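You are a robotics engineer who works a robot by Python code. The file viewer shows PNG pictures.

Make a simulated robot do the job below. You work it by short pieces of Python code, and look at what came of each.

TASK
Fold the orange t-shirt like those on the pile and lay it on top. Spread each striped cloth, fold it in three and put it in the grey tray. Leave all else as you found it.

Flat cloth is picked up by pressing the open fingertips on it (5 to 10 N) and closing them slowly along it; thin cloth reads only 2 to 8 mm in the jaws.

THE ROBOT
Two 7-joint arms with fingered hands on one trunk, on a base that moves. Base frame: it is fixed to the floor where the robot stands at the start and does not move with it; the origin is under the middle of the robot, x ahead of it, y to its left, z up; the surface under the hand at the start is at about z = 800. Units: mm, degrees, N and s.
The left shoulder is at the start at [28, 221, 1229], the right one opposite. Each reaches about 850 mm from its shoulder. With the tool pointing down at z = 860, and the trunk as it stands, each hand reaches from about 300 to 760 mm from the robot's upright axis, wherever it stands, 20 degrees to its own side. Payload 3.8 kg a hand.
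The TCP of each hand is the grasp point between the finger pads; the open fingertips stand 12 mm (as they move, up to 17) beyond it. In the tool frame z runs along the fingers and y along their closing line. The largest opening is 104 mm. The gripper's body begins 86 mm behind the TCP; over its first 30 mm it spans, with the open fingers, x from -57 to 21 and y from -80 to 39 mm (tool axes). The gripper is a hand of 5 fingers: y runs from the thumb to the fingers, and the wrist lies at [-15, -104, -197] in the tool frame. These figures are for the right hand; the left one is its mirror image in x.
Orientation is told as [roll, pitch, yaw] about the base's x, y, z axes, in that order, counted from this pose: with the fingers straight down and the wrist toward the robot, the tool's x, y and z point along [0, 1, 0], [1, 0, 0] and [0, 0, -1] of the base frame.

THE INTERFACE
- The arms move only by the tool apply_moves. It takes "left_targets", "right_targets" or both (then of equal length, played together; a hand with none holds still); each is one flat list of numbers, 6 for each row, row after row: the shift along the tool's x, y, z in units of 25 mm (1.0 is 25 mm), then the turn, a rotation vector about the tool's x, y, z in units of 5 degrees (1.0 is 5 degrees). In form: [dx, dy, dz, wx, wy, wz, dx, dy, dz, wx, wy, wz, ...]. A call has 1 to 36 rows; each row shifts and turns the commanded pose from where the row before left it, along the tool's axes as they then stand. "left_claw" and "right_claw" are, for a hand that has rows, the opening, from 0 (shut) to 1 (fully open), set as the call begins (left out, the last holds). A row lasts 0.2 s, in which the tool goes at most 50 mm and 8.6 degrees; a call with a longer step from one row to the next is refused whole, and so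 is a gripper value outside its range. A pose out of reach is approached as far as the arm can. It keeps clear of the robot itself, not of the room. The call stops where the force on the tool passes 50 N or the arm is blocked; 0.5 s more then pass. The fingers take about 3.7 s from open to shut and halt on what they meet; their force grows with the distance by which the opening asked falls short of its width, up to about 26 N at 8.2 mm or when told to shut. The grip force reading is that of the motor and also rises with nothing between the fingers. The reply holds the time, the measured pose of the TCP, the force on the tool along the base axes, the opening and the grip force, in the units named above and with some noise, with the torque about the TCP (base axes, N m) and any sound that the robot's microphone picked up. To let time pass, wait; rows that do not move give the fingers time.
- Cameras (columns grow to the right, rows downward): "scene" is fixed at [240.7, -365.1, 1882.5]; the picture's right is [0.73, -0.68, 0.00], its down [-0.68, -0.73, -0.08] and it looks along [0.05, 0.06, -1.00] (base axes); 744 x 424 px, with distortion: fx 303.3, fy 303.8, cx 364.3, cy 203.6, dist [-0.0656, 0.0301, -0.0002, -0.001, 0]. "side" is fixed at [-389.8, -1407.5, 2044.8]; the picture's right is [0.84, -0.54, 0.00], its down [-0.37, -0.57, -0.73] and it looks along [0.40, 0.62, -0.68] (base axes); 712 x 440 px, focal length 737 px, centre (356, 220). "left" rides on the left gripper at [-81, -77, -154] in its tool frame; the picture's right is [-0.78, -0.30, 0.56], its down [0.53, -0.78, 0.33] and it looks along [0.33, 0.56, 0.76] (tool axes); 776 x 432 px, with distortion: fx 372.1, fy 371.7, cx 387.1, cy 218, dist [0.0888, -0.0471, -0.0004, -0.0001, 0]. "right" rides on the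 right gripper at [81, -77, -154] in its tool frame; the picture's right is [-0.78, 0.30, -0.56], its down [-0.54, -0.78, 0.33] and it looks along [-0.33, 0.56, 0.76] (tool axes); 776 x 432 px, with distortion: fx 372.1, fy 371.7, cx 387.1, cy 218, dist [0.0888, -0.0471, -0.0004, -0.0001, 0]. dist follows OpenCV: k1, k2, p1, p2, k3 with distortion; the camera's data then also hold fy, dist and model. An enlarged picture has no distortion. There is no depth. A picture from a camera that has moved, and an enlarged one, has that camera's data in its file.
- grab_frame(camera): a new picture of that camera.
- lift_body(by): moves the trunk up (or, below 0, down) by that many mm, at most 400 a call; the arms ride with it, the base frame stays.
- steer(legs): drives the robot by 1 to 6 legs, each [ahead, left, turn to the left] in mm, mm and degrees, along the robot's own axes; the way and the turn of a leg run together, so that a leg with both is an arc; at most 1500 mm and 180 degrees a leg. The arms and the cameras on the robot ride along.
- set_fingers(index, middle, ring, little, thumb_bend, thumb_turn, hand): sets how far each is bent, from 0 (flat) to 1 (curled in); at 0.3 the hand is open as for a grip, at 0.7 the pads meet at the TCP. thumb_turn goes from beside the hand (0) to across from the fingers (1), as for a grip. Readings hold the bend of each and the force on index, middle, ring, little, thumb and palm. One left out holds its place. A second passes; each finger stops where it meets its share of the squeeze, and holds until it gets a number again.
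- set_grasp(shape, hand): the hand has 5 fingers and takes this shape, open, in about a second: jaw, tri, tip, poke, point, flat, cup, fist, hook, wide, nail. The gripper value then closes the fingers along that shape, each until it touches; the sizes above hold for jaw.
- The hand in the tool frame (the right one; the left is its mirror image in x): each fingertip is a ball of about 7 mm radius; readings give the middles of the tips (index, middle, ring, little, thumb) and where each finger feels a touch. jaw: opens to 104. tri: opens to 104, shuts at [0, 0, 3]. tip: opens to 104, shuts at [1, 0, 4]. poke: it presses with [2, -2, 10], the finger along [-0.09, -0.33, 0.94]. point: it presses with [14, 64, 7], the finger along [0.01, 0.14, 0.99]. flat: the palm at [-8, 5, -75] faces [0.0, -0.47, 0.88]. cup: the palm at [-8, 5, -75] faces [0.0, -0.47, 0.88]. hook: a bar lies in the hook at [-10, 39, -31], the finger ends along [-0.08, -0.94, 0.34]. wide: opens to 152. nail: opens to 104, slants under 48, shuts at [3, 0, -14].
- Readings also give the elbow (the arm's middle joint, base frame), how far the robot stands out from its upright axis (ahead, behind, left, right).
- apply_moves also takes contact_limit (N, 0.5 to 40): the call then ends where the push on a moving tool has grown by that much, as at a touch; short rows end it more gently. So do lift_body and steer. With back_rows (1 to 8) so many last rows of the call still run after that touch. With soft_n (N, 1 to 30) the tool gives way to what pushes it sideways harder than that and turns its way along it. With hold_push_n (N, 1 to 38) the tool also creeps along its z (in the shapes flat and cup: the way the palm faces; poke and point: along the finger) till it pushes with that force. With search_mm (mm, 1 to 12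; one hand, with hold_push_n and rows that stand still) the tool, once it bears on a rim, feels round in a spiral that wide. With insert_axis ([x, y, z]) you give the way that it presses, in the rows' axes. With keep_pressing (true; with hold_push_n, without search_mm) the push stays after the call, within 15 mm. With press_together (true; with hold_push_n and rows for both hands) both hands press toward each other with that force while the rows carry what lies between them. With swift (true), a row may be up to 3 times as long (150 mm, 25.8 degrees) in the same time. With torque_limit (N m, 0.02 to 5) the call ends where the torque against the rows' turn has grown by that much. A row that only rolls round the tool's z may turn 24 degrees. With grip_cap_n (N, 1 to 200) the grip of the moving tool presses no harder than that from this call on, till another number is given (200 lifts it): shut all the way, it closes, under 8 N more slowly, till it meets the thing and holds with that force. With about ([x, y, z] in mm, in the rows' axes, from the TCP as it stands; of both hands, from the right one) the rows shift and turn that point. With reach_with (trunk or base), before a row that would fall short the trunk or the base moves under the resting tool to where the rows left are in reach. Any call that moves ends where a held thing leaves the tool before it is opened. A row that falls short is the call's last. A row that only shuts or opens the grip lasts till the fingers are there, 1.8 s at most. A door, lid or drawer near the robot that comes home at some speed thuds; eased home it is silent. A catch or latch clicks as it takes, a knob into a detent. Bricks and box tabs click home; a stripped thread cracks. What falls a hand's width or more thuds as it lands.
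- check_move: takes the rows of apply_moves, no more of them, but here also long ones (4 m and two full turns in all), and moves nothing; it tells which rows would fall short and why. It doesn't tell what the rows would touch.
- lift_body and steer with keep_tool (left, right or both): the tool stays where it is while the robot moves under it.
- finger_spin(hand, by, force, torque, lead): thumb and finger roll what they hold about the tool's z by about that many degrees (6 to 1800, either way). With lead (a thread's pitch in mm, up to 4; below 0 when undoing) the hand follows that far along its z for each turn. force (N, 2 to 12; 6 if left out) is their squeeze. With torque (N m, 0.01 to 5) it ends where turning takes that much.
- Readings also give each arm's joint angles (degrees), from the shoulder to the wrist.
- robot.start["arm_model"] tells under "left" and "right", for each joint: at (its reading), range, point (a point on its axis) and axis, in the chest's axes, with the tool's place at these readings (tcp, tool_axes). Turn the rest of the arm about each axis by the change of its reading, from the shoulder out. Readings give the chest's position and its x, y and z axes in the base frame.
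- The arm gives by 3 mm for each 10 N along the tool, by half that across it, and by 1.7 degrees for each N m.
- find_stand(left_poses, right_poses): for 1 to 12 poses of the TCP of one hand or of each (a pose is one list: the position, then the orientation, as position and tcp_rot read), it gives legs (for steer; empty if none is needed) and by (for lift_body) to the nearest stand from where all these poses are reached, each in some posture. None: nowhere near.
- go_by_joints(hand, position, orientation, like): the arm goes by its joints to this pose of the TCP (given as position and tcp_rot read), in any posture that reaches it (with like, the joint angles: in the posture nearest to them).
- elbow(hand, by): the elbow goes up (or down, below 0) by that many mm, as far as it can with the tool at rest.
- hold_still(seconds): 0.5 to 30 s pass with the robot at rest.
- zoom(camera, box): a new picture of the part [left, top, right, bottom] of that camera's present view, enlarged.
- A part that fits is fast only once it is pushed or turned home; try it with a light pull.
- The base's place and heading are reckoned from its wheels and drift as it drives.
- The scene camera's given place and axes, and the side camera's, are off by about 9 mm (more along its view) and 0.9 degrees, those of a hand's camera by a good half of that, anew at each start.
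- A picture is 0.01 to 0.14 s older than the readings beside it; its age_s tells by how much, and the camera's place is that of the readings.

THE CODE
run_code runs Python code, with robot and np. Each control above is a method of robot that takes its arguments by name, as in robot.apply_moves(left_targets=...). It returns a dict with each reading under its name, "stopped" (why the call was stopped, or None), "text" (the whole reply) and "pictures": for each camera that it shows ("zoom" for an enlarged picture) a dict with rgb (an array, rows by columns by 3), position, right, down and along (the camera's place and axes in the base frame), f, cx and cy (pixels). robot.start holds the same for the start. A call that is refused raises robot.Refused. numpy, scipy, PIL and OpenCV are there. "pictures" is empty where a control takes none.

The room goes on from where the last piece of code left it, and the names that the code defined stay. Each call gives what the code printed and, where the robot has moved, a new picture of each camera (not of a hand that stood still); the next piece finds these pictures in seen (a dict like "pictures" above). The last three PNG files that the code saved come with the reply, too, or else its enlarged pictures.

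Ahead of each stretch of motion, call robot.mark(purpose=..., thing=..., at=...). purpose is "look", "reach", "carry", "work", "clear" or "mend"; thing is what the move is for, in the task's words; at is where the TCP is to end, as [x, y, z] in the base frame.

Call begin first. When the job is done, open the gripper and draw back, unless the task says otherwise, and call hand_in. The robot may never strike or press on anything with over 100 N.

Request:
begin()

```text
The code runs in /workdir/runs/start0.
time_s: 0.0
left_position: [495.6, -9.7, 972.9]
left_tcp_rot: [0.1, 0.1, 0.6]
left_contact_force: [0.0, 0.0, 0.0]
left_wrist_torque: [0.0, 0.0, 0.0]
left_grip_width: 103.6
left_grip_force: 0.0
left_shape: jaw
left_bend: [0.3, 0.3, 0.3, 0.3, 0.3, 0.97]
left_finger forces: [0.0, 0.0, 0.1, 0.0, 0.1, 0.0]
left_fingertips: [[-6.1, 57.9, 2.9], [11.0, 59.0, 4.4], [28.1, 60.7, 0.2], [42.8, 57.3, -19.9], [0.2, -59.6, 2.4]]
left_joint angles: [40.1, 6.0, -43.4, 104.6, 3.8, -100.4, 44.7]
left_elbow: [220.0, 232.1, 1006.0]
right_position: [287.4, -408.6, 1002.9]
right_tcp_rot: [-0.2, -0.1, 0.1]
right_contact_force: [0.0, 0.0, 0.0]
right_wrist_torque: [0.0, 0.0, 0.0]
right_grip_width: 103.6
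right_grip_force: 0.1
right_shape: jaw
right_bend: [0.3, 0.3, 0.3, 0.3, 0.3, 0.97]
right_finger forces: [0.0, 0.0, 0.0, 0.0, 0.1, 0.0]
right_fingertips: [[6.6, 58.3, 3.9], [-10.9, 59.0, 4.1], [-27.8, 58.9, -0.1], [-43.1, 57.3, -18.9], [-0.1, -58.2, 2.2]]
right_joint angles: [21.7, 146.6, -56.6, 142.9, 46.1, -1.2, 71.0]
right_elbow: [-26.9, -402.1, 1453.1]
trunk travel left (down, up): [-302.0, 154.0]
robot x, y, heading: [-0.3, -0.8, 0.3]
stands out: [570.0, 380.0, 360.0, 470.0]
chest position: [-11.3, 0.1, 1231.3]
chest axes: [[0.998, 0.0, -0.0639], [0.0, 1.0, 0.0001], [0.0639, -0.0001, 0.998]]
at 0 s; pictures: scene, right, left, side
```

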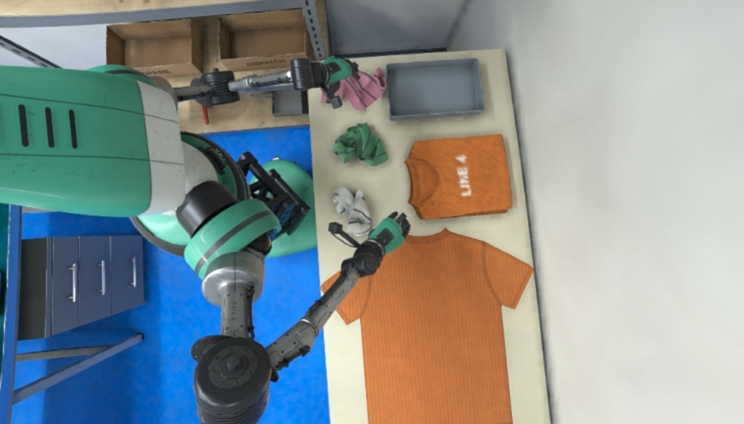

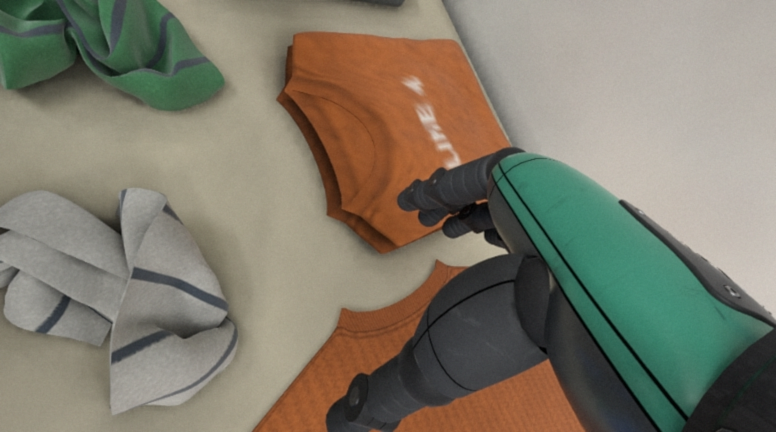

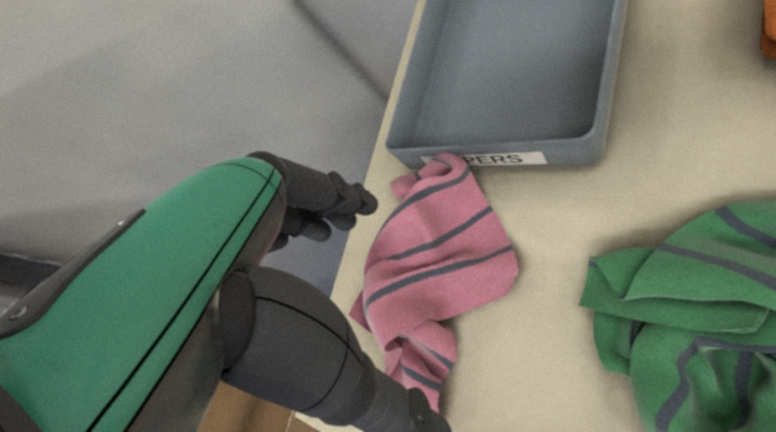

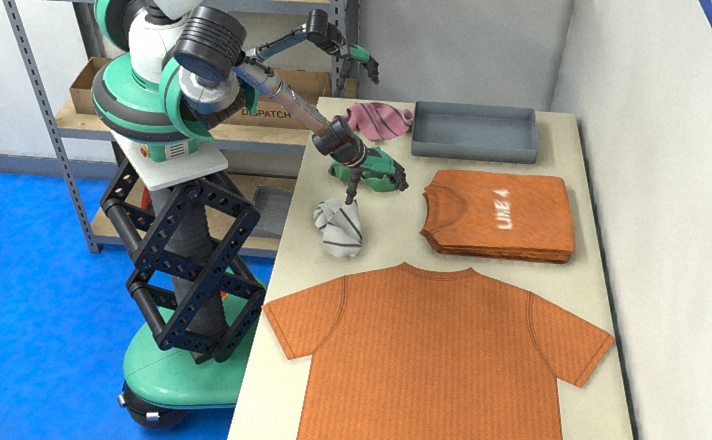

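```python
import numpy as np, cv2
from PIL import Image
print(robot.start.keys())
for k,v in robot.start['pictures'].items():
    print(k,{a:(b if a!='rgb' else b.shape) for a,b in v.items()})
print(robot.start['arm_model'])
z=robot.zoom(camera='scene',box=[290,30,560,240])
print({a:(b if a!='rgb' else b.shape) for a,b in z['pictures']['zoom'].items()})
z2=robot.zoom(camera='scene',box=[290,200,570,424])
z3=robot.zoom(camera='side',box=[400,150,600,280])
```

```text
dict_keys(['stopped', 'text', 'time_s', 'left_position', 'left_tcp_rot', 'left_contact_force', 'left_wrist_torque', 'left_grip_width', 'left_grip_force', 'left_shape', 'left_bend', 'left_finger forces', 'left_fingertips', 'left_joint angles', 'left_elbow', 'right_position', 'right_tcp_rot', 'right_contact_force', 'right_wrist_torque', 'right_grip_width', 'right_grip_force', 'right_shape', 'right_bend', 'right_finger forces', 'right_fingertips', 'right_joint angles', 'right_elbow', 'trunk travel left (down, up)', 'robot x, y, heading', 'stands out', 'chest position', 'chest axes', 'pictures', 'arm_model'])
scene {'position': array([ 240.7, -365.1, 1882.5]), 'right': array([ 0.7317, -0.6816,  0.    ]), 'down': array([-0.6796, -0.7295, -0.0771]), 'along': array([ 0.0525,  0.0564, -0.997 ]), 'f': 303.3, 'cx': 364.3, 'cy': 203.6, 'fy': 303.8, 'dist': array([-0.0656,  0.0301, -0.0002, -0.001 ,  0.    ]), 'model': 'radial', 'age_s': 0.024, 'rgb': (424, 744, 3)}
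right {'position': array([ 209. , -327.5, 1156. ]), 'right': array([ 0.2984, -0.7739,  0.5587]), 'down': array([-0.7755, -0.5378, -0.3309]), 'along': array([ 0.5565, -0.3345, -0.7605]), 'f': 372.1, 'cx': 387.1, 'cy': 218.0, 'fy': 371.7, 'dist': array([ 0.0888, -0.0471, -0.0004, -0.0001,  0.    ]), 'model': 'radial', 'age_s': 0.035, 'rgb': (432, 776, 3)}
left {'position': array([ 420.5,  -92.7, 1126.5]), 'right': array([-0.2891, -0.7782, -0.5576]), 'down': array([-0.7836,  0.5269, -0.329 ]), 'along': array([ 0.5499,  0.3418, -0.7621]), 'f': 372.1, 'cx': 387.1, 'cy': 218.0, 'fy': 371.7, 'dist': array([ 0.0888, -0.0471, -0.0004, -0.0001,  0.    ]), 'model': 'radial', 'age_s': 0.022, 'rgb': (432, 776, 3)}
side {'position': array([ -389.8, -1407.5,  2044.8]), 'right': array([ 0.8402, -0.5423,  0.    ]), 'down': array([-0.3688, -0.5713, -0.7332]), 'along': array([ 0.3976,  0.616 , -0.68  ]), 'f': 737.3, 'cx': 356.0, 'cy': 220.0, 'age_s': 0.033, 'rgb': (440, 712, 3)}
{'left': {'at': [40.11, 6.04, -43.43, 104.58, 3.83, -100.37, 44.73], 'range': [[-66.0, 170.0], [-23.0, 147.0], [-147.0, 147.0], [2.0, 144.0], [-164.0, 164.0], [-115.0, 115.0], [-172.0, 172.0]], 'point': [[39.8, 152.2, 0.2], [39.8, 221.2, 0.2], [96.0, 230.4, -66.4], [244.8, 231.7, -209.6], [311.8, 157.4, -166.3], [405.7, 3.9, -34.5], [441.5, 4.4, -76.3]], 'axis': [[0.0, -1.0, 0.0001], [0.7647, 0.0001, 0.6444], [-0.6408, -0.1052, 0.7605], [-0.4765, -0.7222, -0.5014], [-0.4212, 0.6881, -0.5909], [-0.527, -0.7159, -0.458], [-0.6503, -0.0073, 0.7597]], 'slides': [False, False, False, False, False, False, False], 'tcp': [522.4, -9.7, -224.9], 'tool_axes': [[-0.0107, 0.9999, 0.0005], [0.998, 0.0107, 0.0622], [0.0622, 0.0011, -0.9981]]}, 'right': {'at': [21.72, 146.61, -56.65, 142.88, 46.12, -1.17, 70.98], 'range': [[-66.0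, 170.0], [-23.0, 147.0], [-147.0, 147.0], [2.0, 144.0], [-164.0, 164.0], [-115.0, 115.0], [-172.0, 172.0]], 'point': [[39.8, -152.0, 0.3], [39.8, -221.0, 0.3], [12.7, -269.2, 68.2], [-30.3, -402.3, 220.2], [49.2, -426.7, 149.7], [195.8, -422.7, -18.3], [231.7, -422.8, -60.0]], 'axis': [[0.0, -1.0, 0.0001], [-0.929, 0.0, -0.3702], [-0.3091, -0.5503, 0.7757], [0.664, 0.4591, 0.5902], [0.6574, 0.0178, -0.7534], [0.7171, -0.322, 0.6181], [0.6525, -0.0015, -0.7578]], 'slides': [False, False, False, False, False, False, False], 'tcp': [312.9, -408.2, -208.4], 'tool_axes': [[-0.0021, 1.0, -0.0038], [0.9979, 0.0023, 0.0651], [0.0651, -0.0037, -0.9979]]}}
{'position': array([ 240.7, -365.1, 1882.5]), 'right': array([ 0.7317, -0.6816,  0.    ]), 'down': array([-0.6796, -0.7295, -0.0771]), 'along': array([ 0.0525,  0.0564, -0.997 ]), 'f': 592.6, 'cx': 247.7, 'cy': 350.3, 'age_s': 0.024, 'rgb': (423, 744, 3)}
at 0 s; pictures: 002_zoom.png, 003_zoom.png, 004_zoom.png
```

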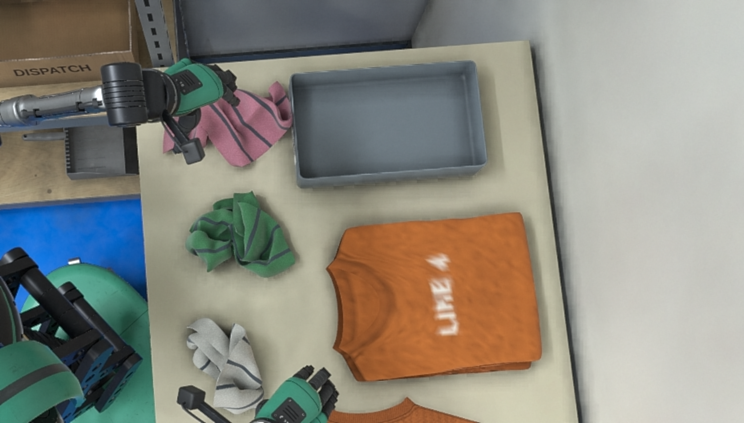

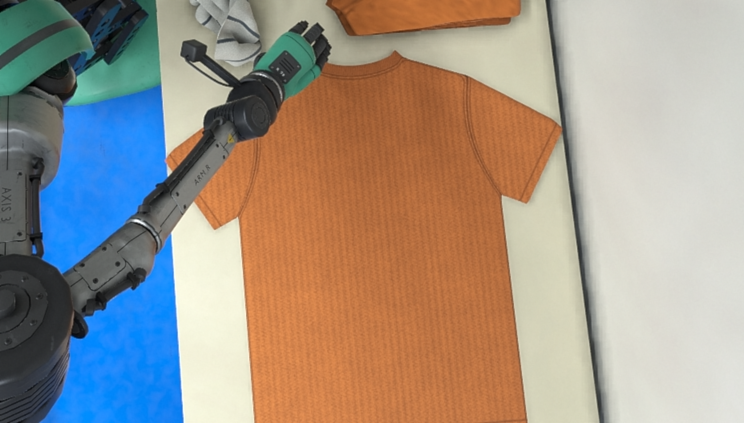

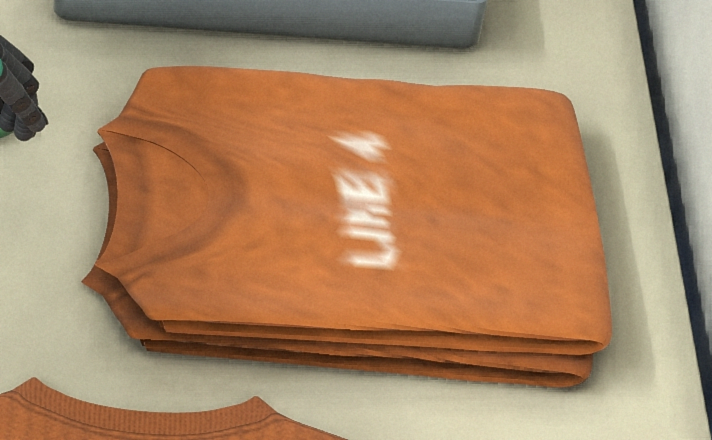

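```python
from scipy.spatial.transform import Rotation as Rot
def ray(p,u,v):
    fx=p['f']; fy=p.get('fy',fx)
    if 'dist' in p and p['dist'] is not None:
        K=np.array([[fx,0,p['cx']],[0,fy,p['cy']],[0,0,1]])
        x,y=cv2.undistortPoints(np.array([[[u,v]]],float),K,np.array(p['dist'],float))[0,0]
    else:
        x,y=(u-p['cx'])/fx,(v-p['cy'])/fy
    d=x*np.array(p['right'])+y*np.array(p['down'])+np.array(p['along'])
    return np.array(p['position'],float),d/np.linalg.norm(d)
def px2(p,u,v,z=800):
    o,d=ray(p,u,v); t=(z-o[2])/d[2]; return o+t*d
def proj(p,P):
    P=np.asarray(P,float); q=P-np.array(p['position'])
    X=q@np.array(p['right']);Y=q@np.array(p['down']);Z=q@np.array(p['along'])
    Z=np.where(Z<1,np.nan,Z)
    x=X/Z;y=Y/Z
    if 'dist' in p and p['dist'] is not None:
        k1,k2,p1,p2,k3=p['dist'];r2=x*x+y*y
        r2=np.where(r2>2.0,np.nan,r2)
        c=1+k1*r2+k2*r2**2+k3*r2**3
        x,y=x*c+2*p1*x*y+p2*(r2+2*x*x), y*c+p1*(r2+2*y*y)+2*p2*x*y
    return np.stack([p['f']*x+p['cx'],p.get('fy',p['f'])*y+p['cy']],-1)
def tri(obs):
    A=np.zeros((3,3));b=np.zeros(3)
    for p,u,v in obs:
        o,d=ray(p,u,v);M=np.eye(3)-np.outer(d,d);A+=M;b+=M@o
    X=np.linalg.solve(A,b)
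    return X,[float(np.linalg.norm(np.cross(X-ray(p,u,v)[0],ray(p,u,v)[1]))) for p,u,v in obs]
S=robot.start['pictures']
for n,(u,v) in dict(fl=(309,60),fr=(328,420),bl=(504,49),br=(550,420)).items():
    print(n,px2(S['scene'],u,v).round())
for n,(u,v) in dict(fl=(318,98),fr=(229,438),bl=(576,113),br=(631,438)).items():
    print(n,px2(S['side'],u,v).round())
zs=z['pictures']['zoom']; zs2=z2['pictures']['zoom']; zd=z3['pictures']['zoom']
print(tri([(zs,529,41),(S['side'],576,113)]))
print(tri([(zs2,398,51),(zd,257,396)]))
print(tri([(zs2,562,128),(S['side'],614,337)]))
print(tri([(zs2,528,203),(S['side'],581,387)]))
print(tri([(zs2,216,229),(S['side'],288,359)]))
print(tri([(zs2,166,160),(S['side'],263,305)]))
print(tri([(zs,327,269),(zd,98,132)]))
print(tri([(zs,334,346),(zd,96,264)]))
```

```text
fl [515. 235. 800.]
fr [-309. -770.  800.]
bl [1094. -235.  800.]
br [  257. -1307.   800.]
fl [536. 238. 800.]
fr [-190. -657.  800.]
bl [1133. -242.  800.]
br [  446. -1068.   800.]
(array([1114.37081782, -241.42671757,  797.6666937 ]), [15.510319586832626, 15.51031958683297])
(array([ 456.92845702, -569.12373972,  817.03823639]), [6.078720725536807, 6.078720725536765])
(array([ 583.37145195, -887.71814288,  813.84407403]), [4.716397874936496, 4.71639787493654])
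(array([ 435.03851414, -940.08094935,  815.92419455]), [3.4904902207862776, 3.490490220786547])
(array([ -22.08994186, -573.12403083,  827.60689257]), [6.2860487329551775, 6.286048732955152])
(array([  -1.64216171, -418.63204949,  830.69884745]), [9.690021790236415, 9.690021790236415])
(array([ 511.46141445, -302.39202403,  834.33096932]), [13.38148942215589, 13.381489422155811])
(array([ 426.58699263, -412.34903616,  829.94802273]), [14.56588279232952, 14.565882792329493])
at 0 s; pictures: none, as the robot has not moved
```

```python
TH=np.radians(-39.2)
U=np.array([np.cos(TH),np.sin(TH),0]);V=np.array([-np.sin(TH),np.cos(TH),0]);Z=np.array([0,0,1.])
def T(u,v,z=800): return u*U+v*V+z*Z
def iT(P): P=np.asarray(P,float); return np.array([P@U,P@V,P[2]])
def ortho(p,ur,vr,z=800,s=1.0,grid=100,name=None):
    # picture: up = +u, right = -v
    us=np.arange(ur[1],ur[0],-1/s); vs=np.arange(vr[1],vr[0],-1/s)
    uu,vv=np.meshgrid(us,vs,indexing='ij')
    P=uu[...,None]*U+vv[...,None]*V+z*Z
    q=np.nan_to_num(proj(p,P),nan=-100).astype(np.float32)
    im=cv2.remap(np.ascontiguousarray(p['rgb']),q[...,0],q[...,1],cv2.INTER_CUBIC)
    if grid:
        ov=im.copy()
        for u in range(int(np.ceil(ur[0]/grid))*grid,int(ur[1])+1,grid):
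            y=int(round((ur[1]-u)*s)); cv2.line(ov,(0,y),(im.shape[1],y),(0,255,255),1)
        for v in range(int(np.ceil(vr[0]/grid))*grid,int(vr[1])+1,grid):
            x=int(round((vr[1]-v)*s)); cv2.line(ov,(x,0),(x,im.shape[0]),(0,255,255),1)
        im=cv2.addWeighted(im,0.7,ov,0.3,0)
        for u in range(int(np.ceil(ur[0]/grid))*grid,int(ur[1])+1,grid):
            y=int(round((ur[1]-u)*s)); cv2.putText(im,str(u),(2,y-2),0,0.4,(255,255,0),1)
        for v in range(int(np.ceil(vr[0]/grid))*grid,int(vr[1])+1,grid):
            x=int(round((vr[1]-v)*s)); cv2.putText(im,str(v),(x+2,12),0,0.4,(255,255,0),1)
    if name: Image.fromarray(im).save(name)
    return im
_=ortho(S['scene'],(100,1100),(-1100,600),s=0.8,name='o1.png')
_=ortho(S['side'],(100,1100),(-1100,600),s=0.8,name='o2.png')
a=ortho(S['left'],(100,1100),(-400,600),s=0.7);b=ortho(S['right'],(100,1100),(-400,600),s=0.7)
Image.fromarray(np.hstack([a,b])).save('o3.png')
```

```text
at 0 s; pictures: o1.png, o2.png, o3.png
```

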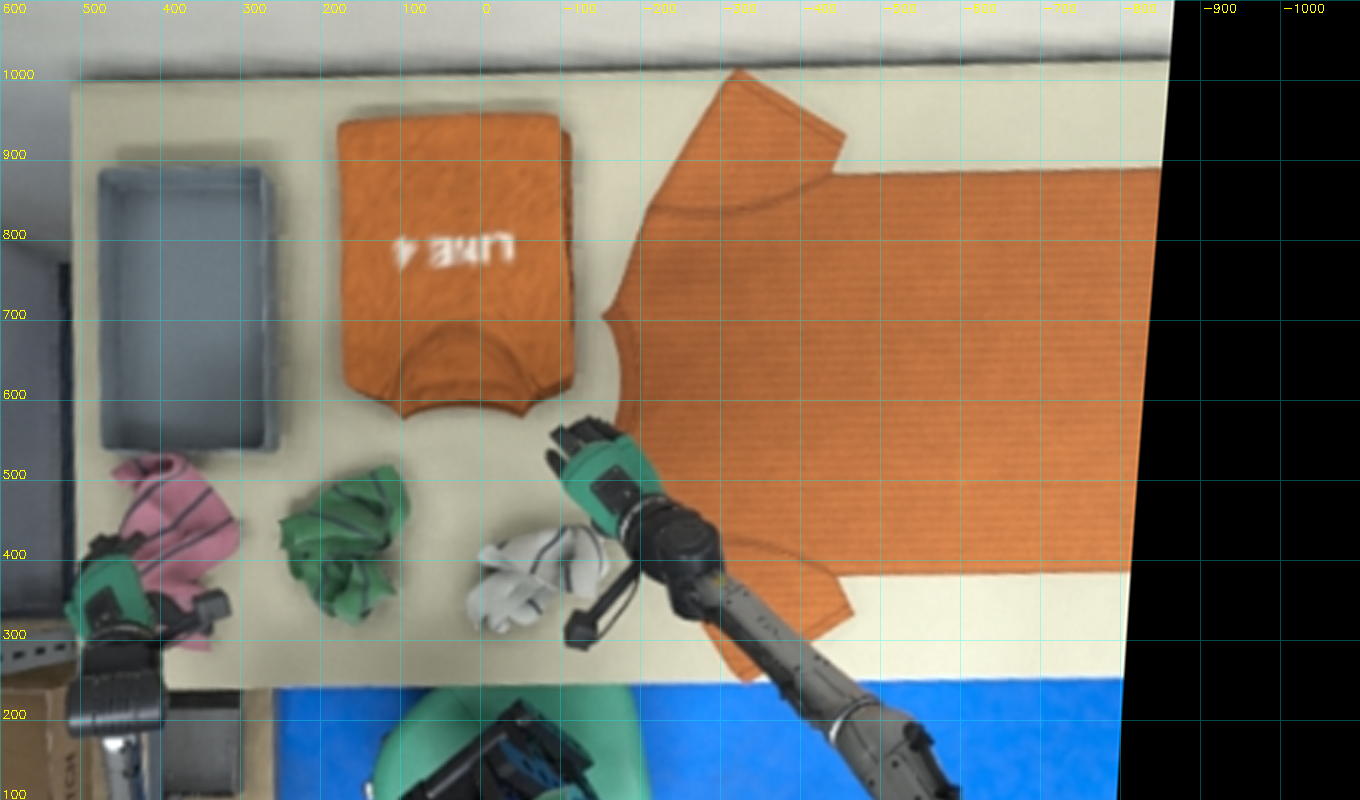

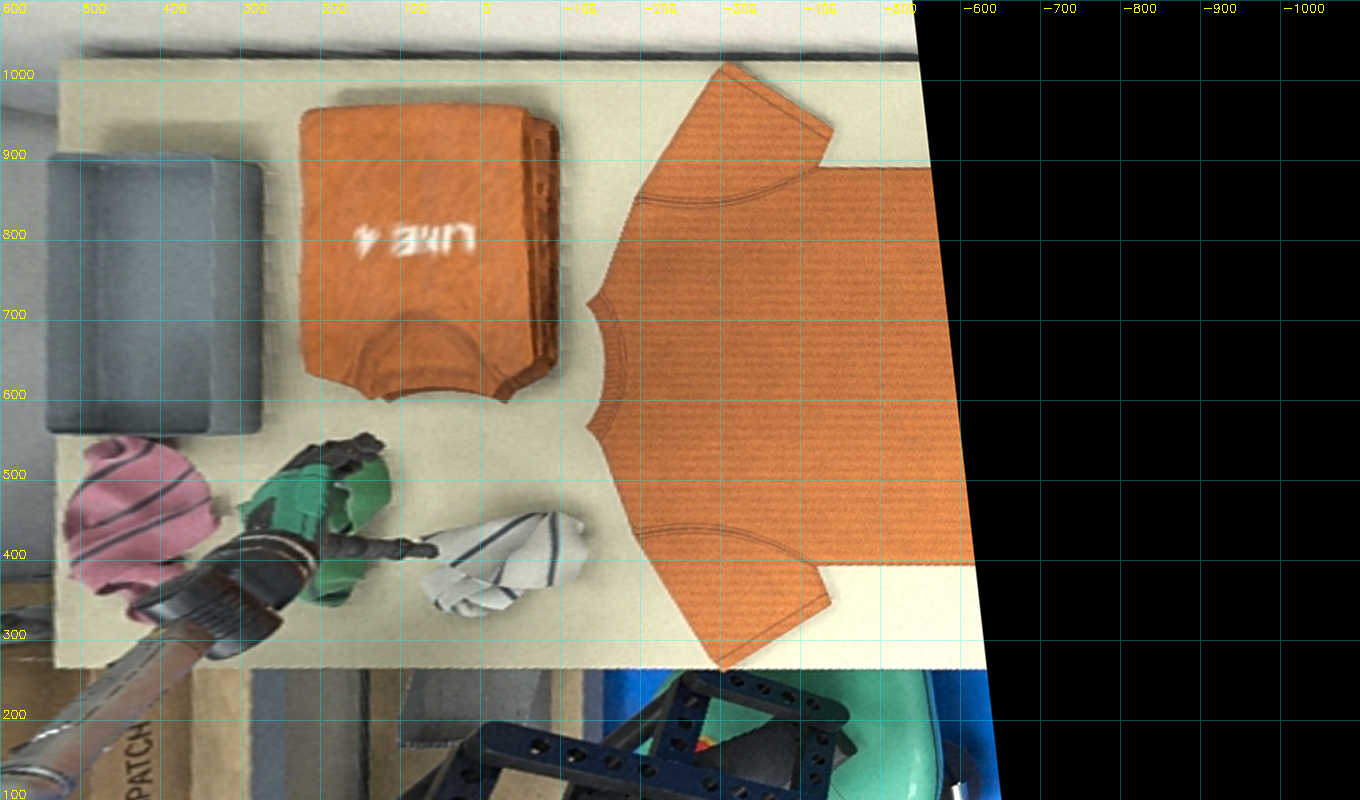

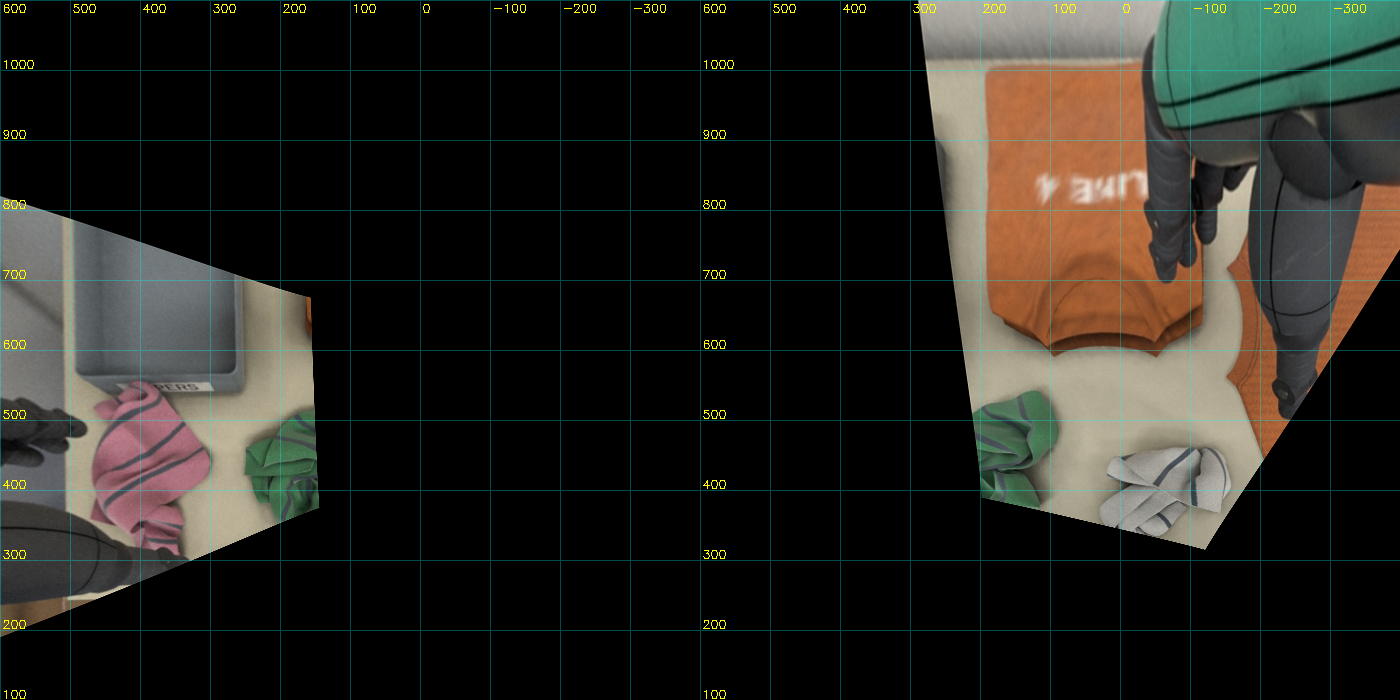

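```python
_=ortho(S['scene'],(-1500,700),(-1500,1300),z=0,s=0.4,grid=200,name='o1.png')
a=robot.zoom(camera='side',box=[0,0,356,440])['pictures']['zoom']
Image.fromarray(a['rgb']).save('o2.png')
a=robot.zoom(camera='scene',box=[0,0,372,424])['pictures']['zoom']
Image.fromarray(a['rgb']).save('o3.png')
def rpy2R(rpy):
    R0=np.array([[0,1,0],[1,0,0],[0,0,-1]],float).T
    return Rot.from_euler('xyz',rpy,degrees=True).as_matrix()@R0
def R2rpy(R):
    R0=np.array([[0,1,0],[1,0,0],[0,0,-1]],float).T
    return Rot.from_matrix(R@R0.T).as_euler('xyz',degrees=True)
for u in (600,700,800,850,900,950):
    r=robot.find_stand(right_poses=[list(T(u,-200,810))+[0,0,-39.2]])
    print(u,r['text'])
```

```text
600 legs: []
by: 0.0
700 legs: []
by: 0.0
800 legs: []
by: -200.0
850 legs: [[0.0, -75.0, 0.0]]
by: -200.0
900 legs: [[75.0, -75.0, 0.0]]
by: -200.0
950 legs: [[0.0, -225.0, 0.0]]
by: -200.0
at 0 s; pictures: scene, side, o1.png, o2.png, o3.png
```

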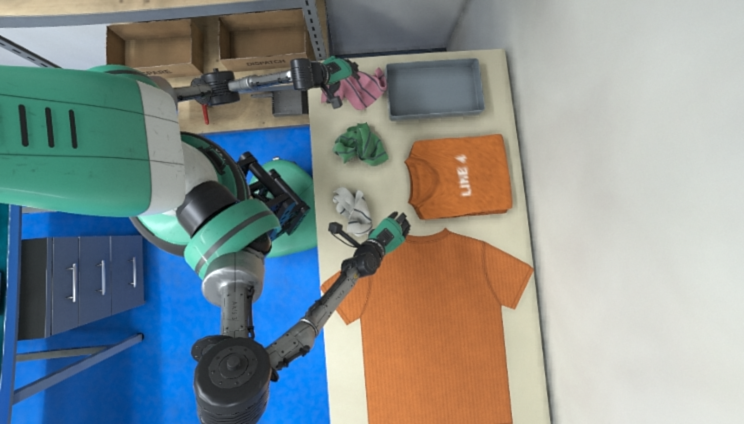

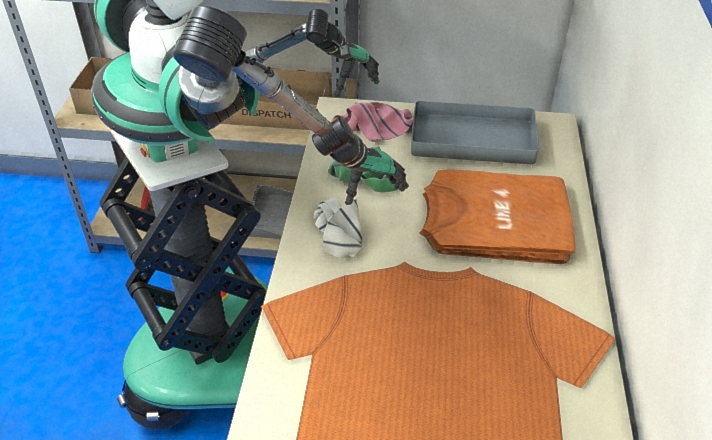

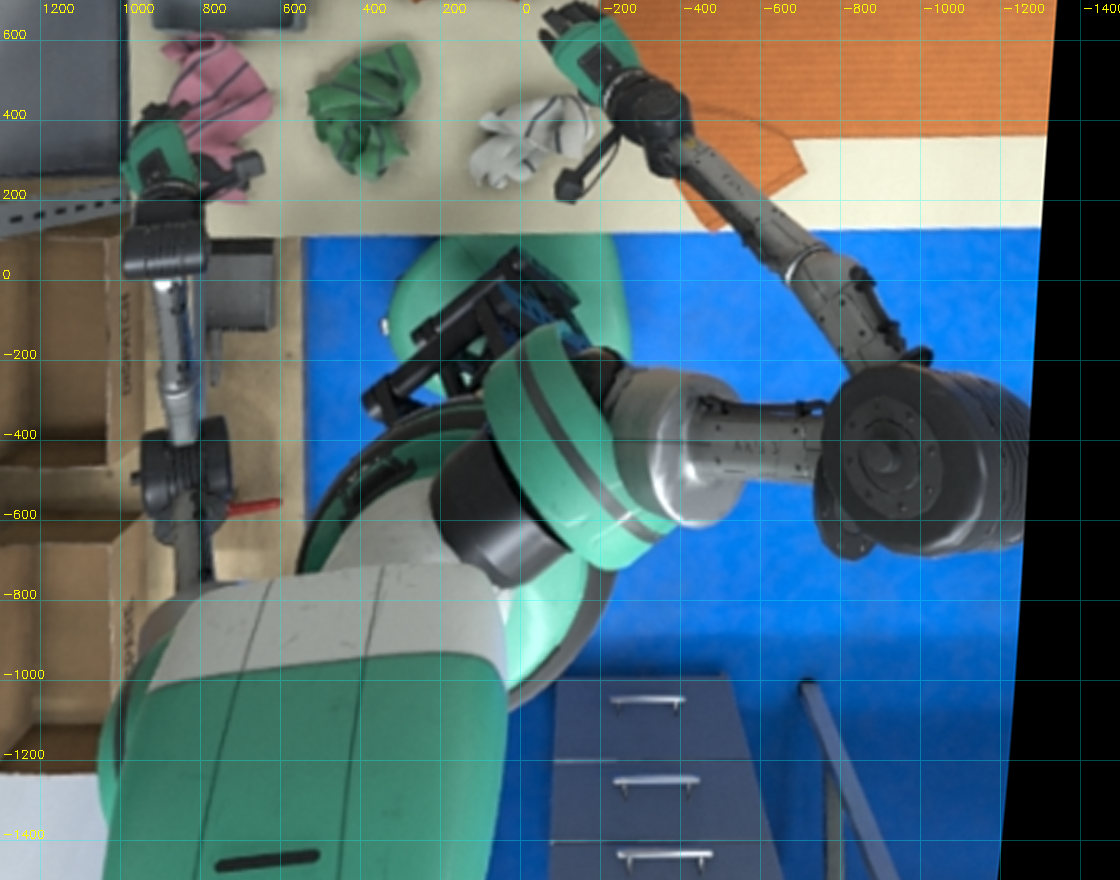

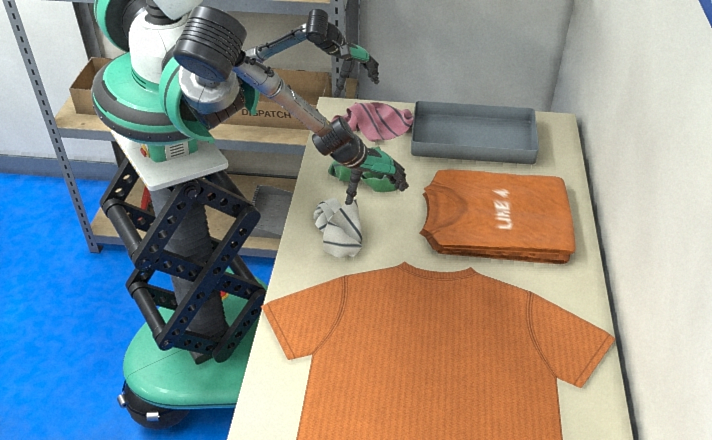

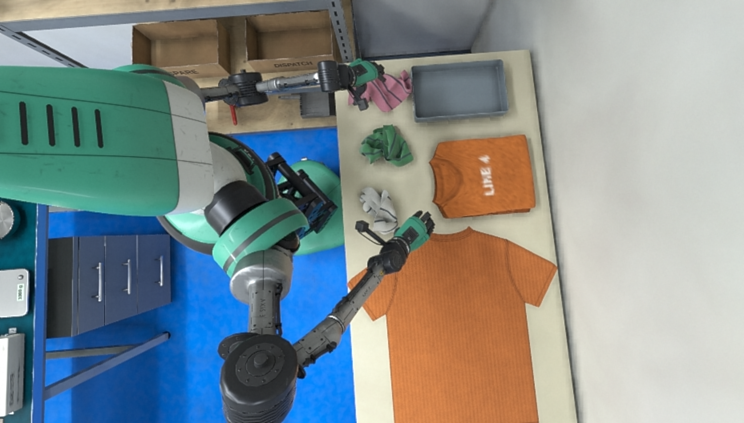

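```python
cur=dict(robot.start)
def pose(h,c=None):
    c=c or cur
    return np.array(c[h+'_position'],float),rpy2R(c[h+'_tcp_rot'])
def row(p0,R0,p1,R1):
    return list(R0.T@(np.asarray(p1)-p0)/25)+list(np.degrees(Rot.from_matrix(R0.T@R1).as_rotvec())/5)
p0,R0=pose('left')
for x in (700,740,780,820,860,900,950):
    r=robot.check_move(left_targets=row(p0,R0,[x,221,810],rpy2R([0,0,0])))
    print(x,r['text'])
print(r.keys())
for x in (700,740,780,820,860,900,950):
    r=robot.find_stand(left_poses=[[x,221,810,0,0,0]])
    print(x,r['text'].replace('\n',' '))
```

```text
700 every row is in reach
left fingertips at the last pose, as now bent (base frame): [[758.0, 215.0, 807.0], [759.0, 232.0, 806.0], [760.0, 249.0, 810.0], [757.0, 264.0, 829.0], [641.0, 221.0, 808.0]]
740 left hand would fall short: row 1 (row 1: the arm is stretched; short by 31.0 mm and 0.0 degrees; the last pose is in reach with the trunk moved by -150.0 mm; with reach_with the robot looks for a place from which the rows are in reach)
left fingertips at the last pose, as now bent (base frame): [[798.0, 215.0, 807.0], [799.0, 232.0, 806.0], [800.0, 249.0, 810.0], [797.0, 264.0, 829.0], [681.0, 221.0, 808.0]]
780 left hand would fall short: row 1 (row 1: the arm is stretched; short by 77.0 mm and 0.0 degrees; the last pose is in reach with the trunk moved by -200.0 mm; with reach_with the robot looks for a place from which the rows are in reach)
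left fingertips at the last pose, as now bent (base frame): [[838.0, 215.0, 807.0], [839.0, 232.0, 806.0], [840.0, 249.0, 810.0], [837.0, 264.0, 829.0], [721.0, 221.0, 808.0]]
820 left hand would fall short: row 1 (row 1: the arm is stretched; short by 121.0 mm and 0.0 degrees; the last pose is in reach with the trunk moved by -200.0 mm; with reach_with the robot looks for a place from which the rows are in reach)
left fingertips at the last pose, as now bent (base frame): [[878.0, 215.0, 807.0], [879.0, 232.0, 806.0], [880.0, 249.0, 810.0], [877.0, 264.0, 829.0], [761.0, 221.0, 808.0]]
860 left hand would fall short: row 1 (row 1: the arm is stretched; short by 164.0 mm and 0.0 degrees; the last pose is in reach with the trunk moved by -300.0 mm; with reach_with the robot looks for a place from which the rows are in reach)
left fingertips at the last pose, as now bent (base frame): [[918.0, 215.0, 807.0], [919.0, 232.0, 806.0], [920.0, 249.0, 810.0], [917.0, 264.0, 829.0], [801.0, 221.0, 808.0]]
900 left hand would fall short: row 1 (row 1: the arm is stretched; short by 206.0 mm and 0.0 degrees; no clear posture reaches the last pose from here; it does with the base 100.0 mm ahead and 0.0 to the left and the trunk moved by -300.0; with reach_with the robot looks for a place from which the rows are in reach)
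left fingertips at the last pose, as now bent (base frame): [[958.0, 215.0, 807.0], [959.0, 232.0, 806.0], [960.0, 249.0, 810.0], [957.0, 264.0, 829.0], [841.0, 221.0, 808.0]]
950 left hand would fall short: row 1 (row 1: the arm is stretched; short by 257.0 mm and 0.0 degrees; no clear posture reaches the last pose from here; it does with the base 200.0 mm ahead and 0.0 to the left and the trunk moved by -150.0; with reach_with the robot looks for a place from which the rows are in reach)
left fingertips at the last pose, as now bent (base frame): [[1008.0, 215.0, 807.0], [1009.0, 232.0, 806.0], [1010.0, 249.0, 810.0], [1007.0, 264.0, 829.0], [891.0, 221.0, 808.0]]
dict_keys(['stopped', 'text', 'left hand would fall short', 'left fingertips at the last pose, as now bent (base frame)', 'pictures'])
700 legs: [] by: -200.0
740 legs: [[75.0, 0.0, 0.0]] by: -200.0
780 legs: [[75.0, 0.0, 0.0]] by: -200.0
820 legs: [[150.0, 0.0, 0.0]] by: -200.0
860 legs: [[150.0, 0.0, 0.0]] by: -200.0
900 legs: [[150.0, 0.0, 0.0], [0.0, 0.0, -15.0]] by: -200.0
950 legs: [[150.0, 75.0, 0.0], [0.0, 0.0, -30.0]] by: -200.0
at 0 s; pictures: scene, side
```

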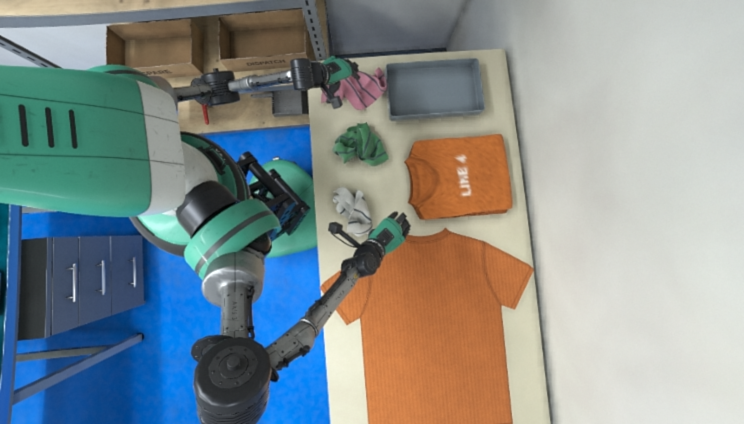

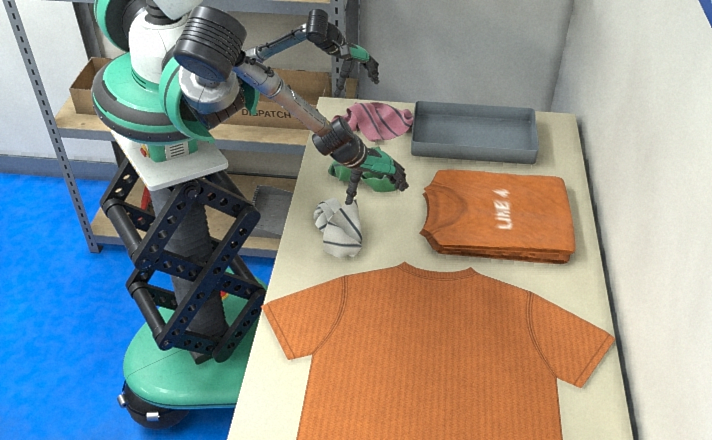

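```python
a=robot.zoom(camera='side',box=[60,0,330,250])['pictures']['zoom']
def drawbox(p,pts,col=(255,0,0)):
    im=p['rgb'].copy()
    for P,l in pts:
        q=proj(p,P)
        if np.all(np.isfinite(q)):
            cv2.circle(im,tuple(int(x) for x in q),3,col,-1); cv2.putText(im,l,(int(q[0])+4,int(q[1])),0,0.4,(255,255,0),1)
    return im
pts=[([0,0,zz],str(zz)) for zz in range(700,1500,100)]+[([xx,-100,950],str(xx)) for xx in (-200,-100,0,100,200)]+[([28,-221,1229],'sh')]
Image.fromarray(drawbox(a,pts)).save('o1.png')
pts=[([0,0,zz],str(zz)) for zz in range(0,1500,200)]+[([xx,-120,600],str(xx)) for xx in (-200,-100,0,100,200)]
b=robot.zoom(camera='side',box=[60,150,330,440])['pictures']['zoom']
Image.fromarray(drawbox(b,pts)).save('o2.png')
c=robot.zoom(camera='scene',box=[320,50,500,150])['pictures']['zoom']
Image.fromarray(c['rgb']).save('o3.png')
```

```text
at 0 s; pictures: o1.png, o2.png, o3.png
```

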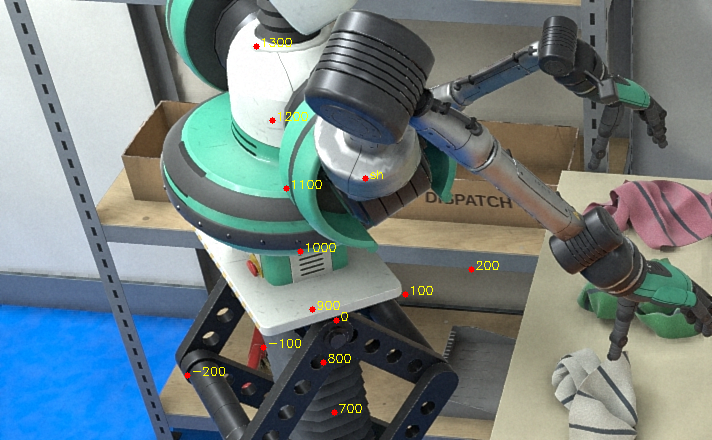

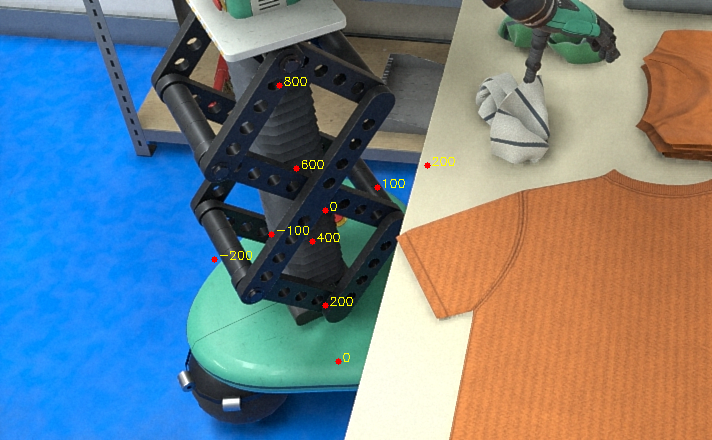

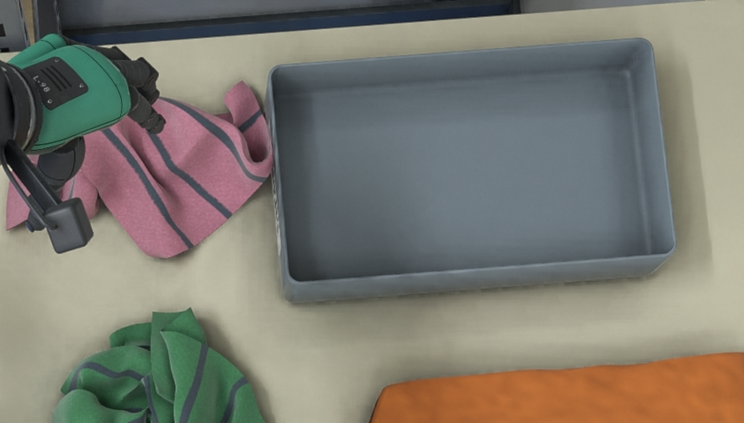

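```python
a=robot.zoom(camera='side',box=[410,200,510,270])['pictures']['zoom'];Image.fromarray(a['rgb']).save('o1.png')
a=robot.zoom(camera='side',box=[490,200,590,270])['pictures']['zoom'];Image.fromarray(a['rgb']).save('o2.png')
a=robot.zoom(camera='right',box=[250,20,520,270])['pictures']['zoom'];Image.fromarray(a['rgb']).save('o3.png')
def st(legs):
    x=np.zeros(3);h=0
    for l in legs:
        x=x+Rot.from_euler('z',h,degrees=True).apply([l[0],l[1],0]);h+=l[2]
    return iT(x)[:2].round(),round(h+39.2)
for u in (850,900,950,1000,1050):
  for pit in (0,-30):
    r=robot.find_stand(right_poses=[list(T(u,-750,810))+[0,pit,-39.2]],left_poses=[list(T(u,-300,810))+[0,pit,-39.2]])
    print(u,pit,r['text'].replace('\n',' '), st(r['legs']) if r.get('legs') is not None else None)
```

```text
850 0 legs: [[-150.0, -450.0, 0.0], [0.0, 0.0, -30.0]] by: -200.0 (array([ 168., -444.]), 9)
850 -30 legs: [[-75.0, -375.0, 0.0], [0.0, 0.0, -30.0]] by: -200.0 (array([ 179., -338.]), 9)
900 0 legs: [[-150.0, -450.0, 0.0], [0.0, 0.0, -30.0]] by: -200.0 (array([ 168., -444.]), 9)
900 -30 legs: [[-75.0, -375.0, 0.0], [0.0, 0.0, -30.0]] by: -200.0 (array([ 179., -338.]), 9)
950 0 legs: None by: None None
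950 -30 legs: [[-150.0, -450.0, 0.0], [0.0, 0.0, -30.0]] by: -200.0 (array([ 168., -444.]), 9)
1000 0 legs: None by: None None
1000 -30 legs: [[-150.0, -450.0, 0.0], [0.0, 0.0, -30.0]] by: -200.0 (array([ 168., -444.]), 9)
1050 0 legs: None by: None None
1050 -30 legs: None by: None None
at 0 s; pictures: scene, side, o1.png, o2.png, o3.png
```

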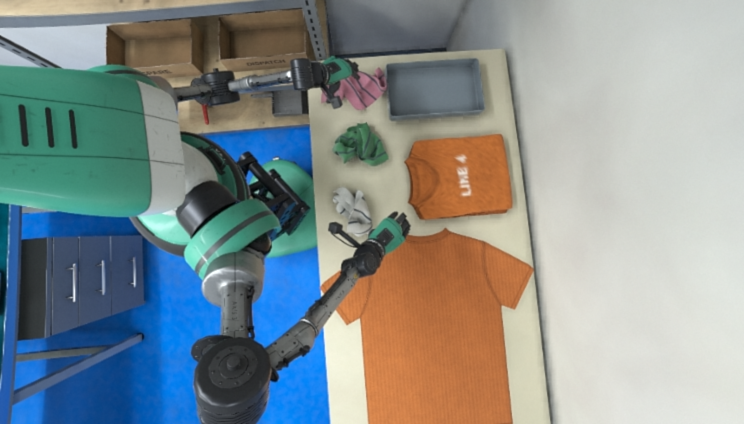

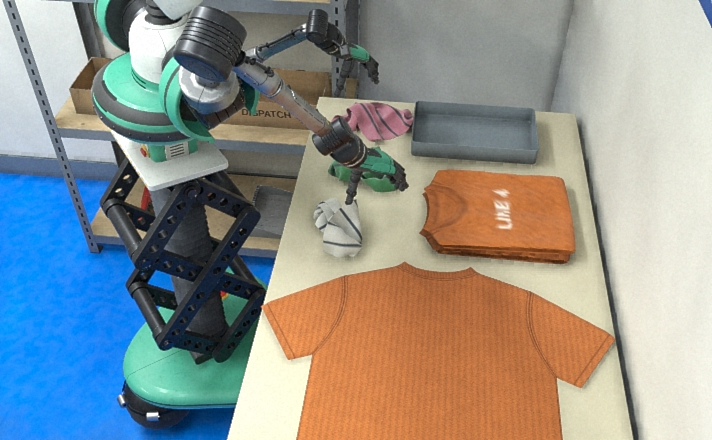

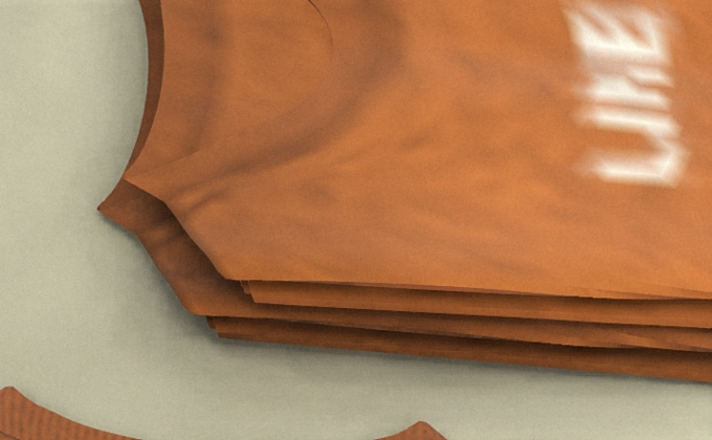

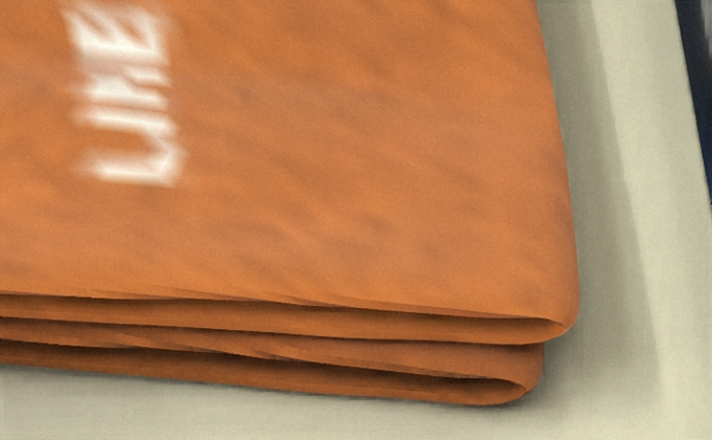

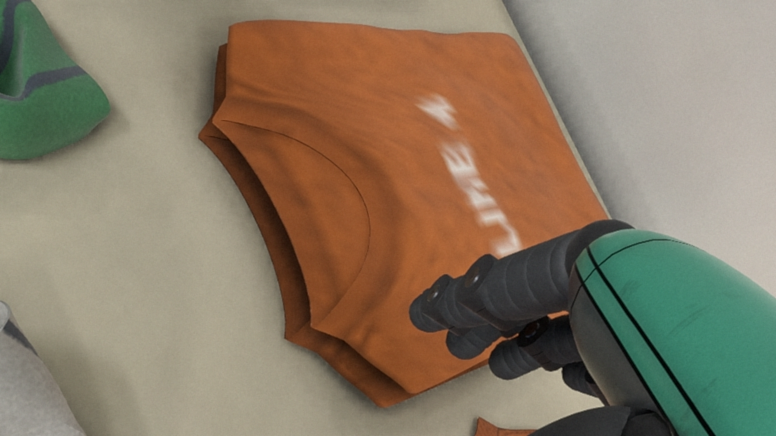

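```python
def tips(h,c=None):
    c=c or cur
    p,R=pose(h,c); return p+np.array(c[h+'_fingertips'])@R.T
def zoom_at(cam,P,w=124,src=None):
    p=(src or S)[cam]; q=proj(p,P); H,W=p['rgb'].shape[:2]; hh=w*H/W
    l=float(np.clip(q[0]-w/2,0,W-w)); t=float(np.clip(q[1]-hh/2,0,H-hh))
    return robot.zoom(camera=cam,box=[l,t,l+w,t+hh])['pictures']['zoom']
def mark_pts(p,Ps,col=(255,0,0)):
    im=p['rgb'].copy()
    for i,P in enumerate(Ps):
        q=proj(p,P)
        if np.all(np.isfinite(q)):
            cv2.drawMarker(im,tuple(int(round(x)) for x in q),col,cv2.MARKER_CROSS,7,1)
    return im
ZZ={}
for i,cam in enumerate(('scene','side')):
    ims=[]
    for h in ('left','right'):
        ZZ[cam,h]=zoom_at(cam,pose(h)[0]+[0,0,30],w=124)
        ims.append(mark_pts(ZZ[cam,h],tips(h)))
        print(cam,h,proj(ZZ[cam,h],tips(h)).round().tolist())
    Image.fromarray(np.vstack(ims)).save(f'o{i+1}.png')
Image.fromarray(np.vstack([mark_pts(S[h],tips(h)) for h in ('left','right')])).save('o3.png')
for h in ('left','right'): print(h,proj(S[h],tips(h)).round().tolist())
```

```text
scene left [[462.0, 180.0], [442.0, 158.0], [422.0, 129.0], [397.0, 94.0], [295.0, 317.0]]
scene right [[443.0, 119.0], [468.0, 144.0], [493.0, 169.0], [518.0, 194.0], [279.0, 293.0]]
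side left [[468.0, 250.0], [449.0, 235.0], [432.0, 210.0], [409.0, 161.0], [246.0, 321.0]]
side right [[472.0, 225.0], [500.0, 250.0], [526.0, 265.0], [548.0, 251.0], [225.0, 342.0]]
left [[368.0, 198.0], [347.0, 213.0], [322.0, 223.0], [280.0, 230.0], [432.0, 420.0]]
right [[405.0, 194.0], [427.0, 210.0], [452.0, 222.0], [493.0, 228.0], [344.0, 410.0]]
at 0 s; pictures: o1.png, o2.png, o3.png
```

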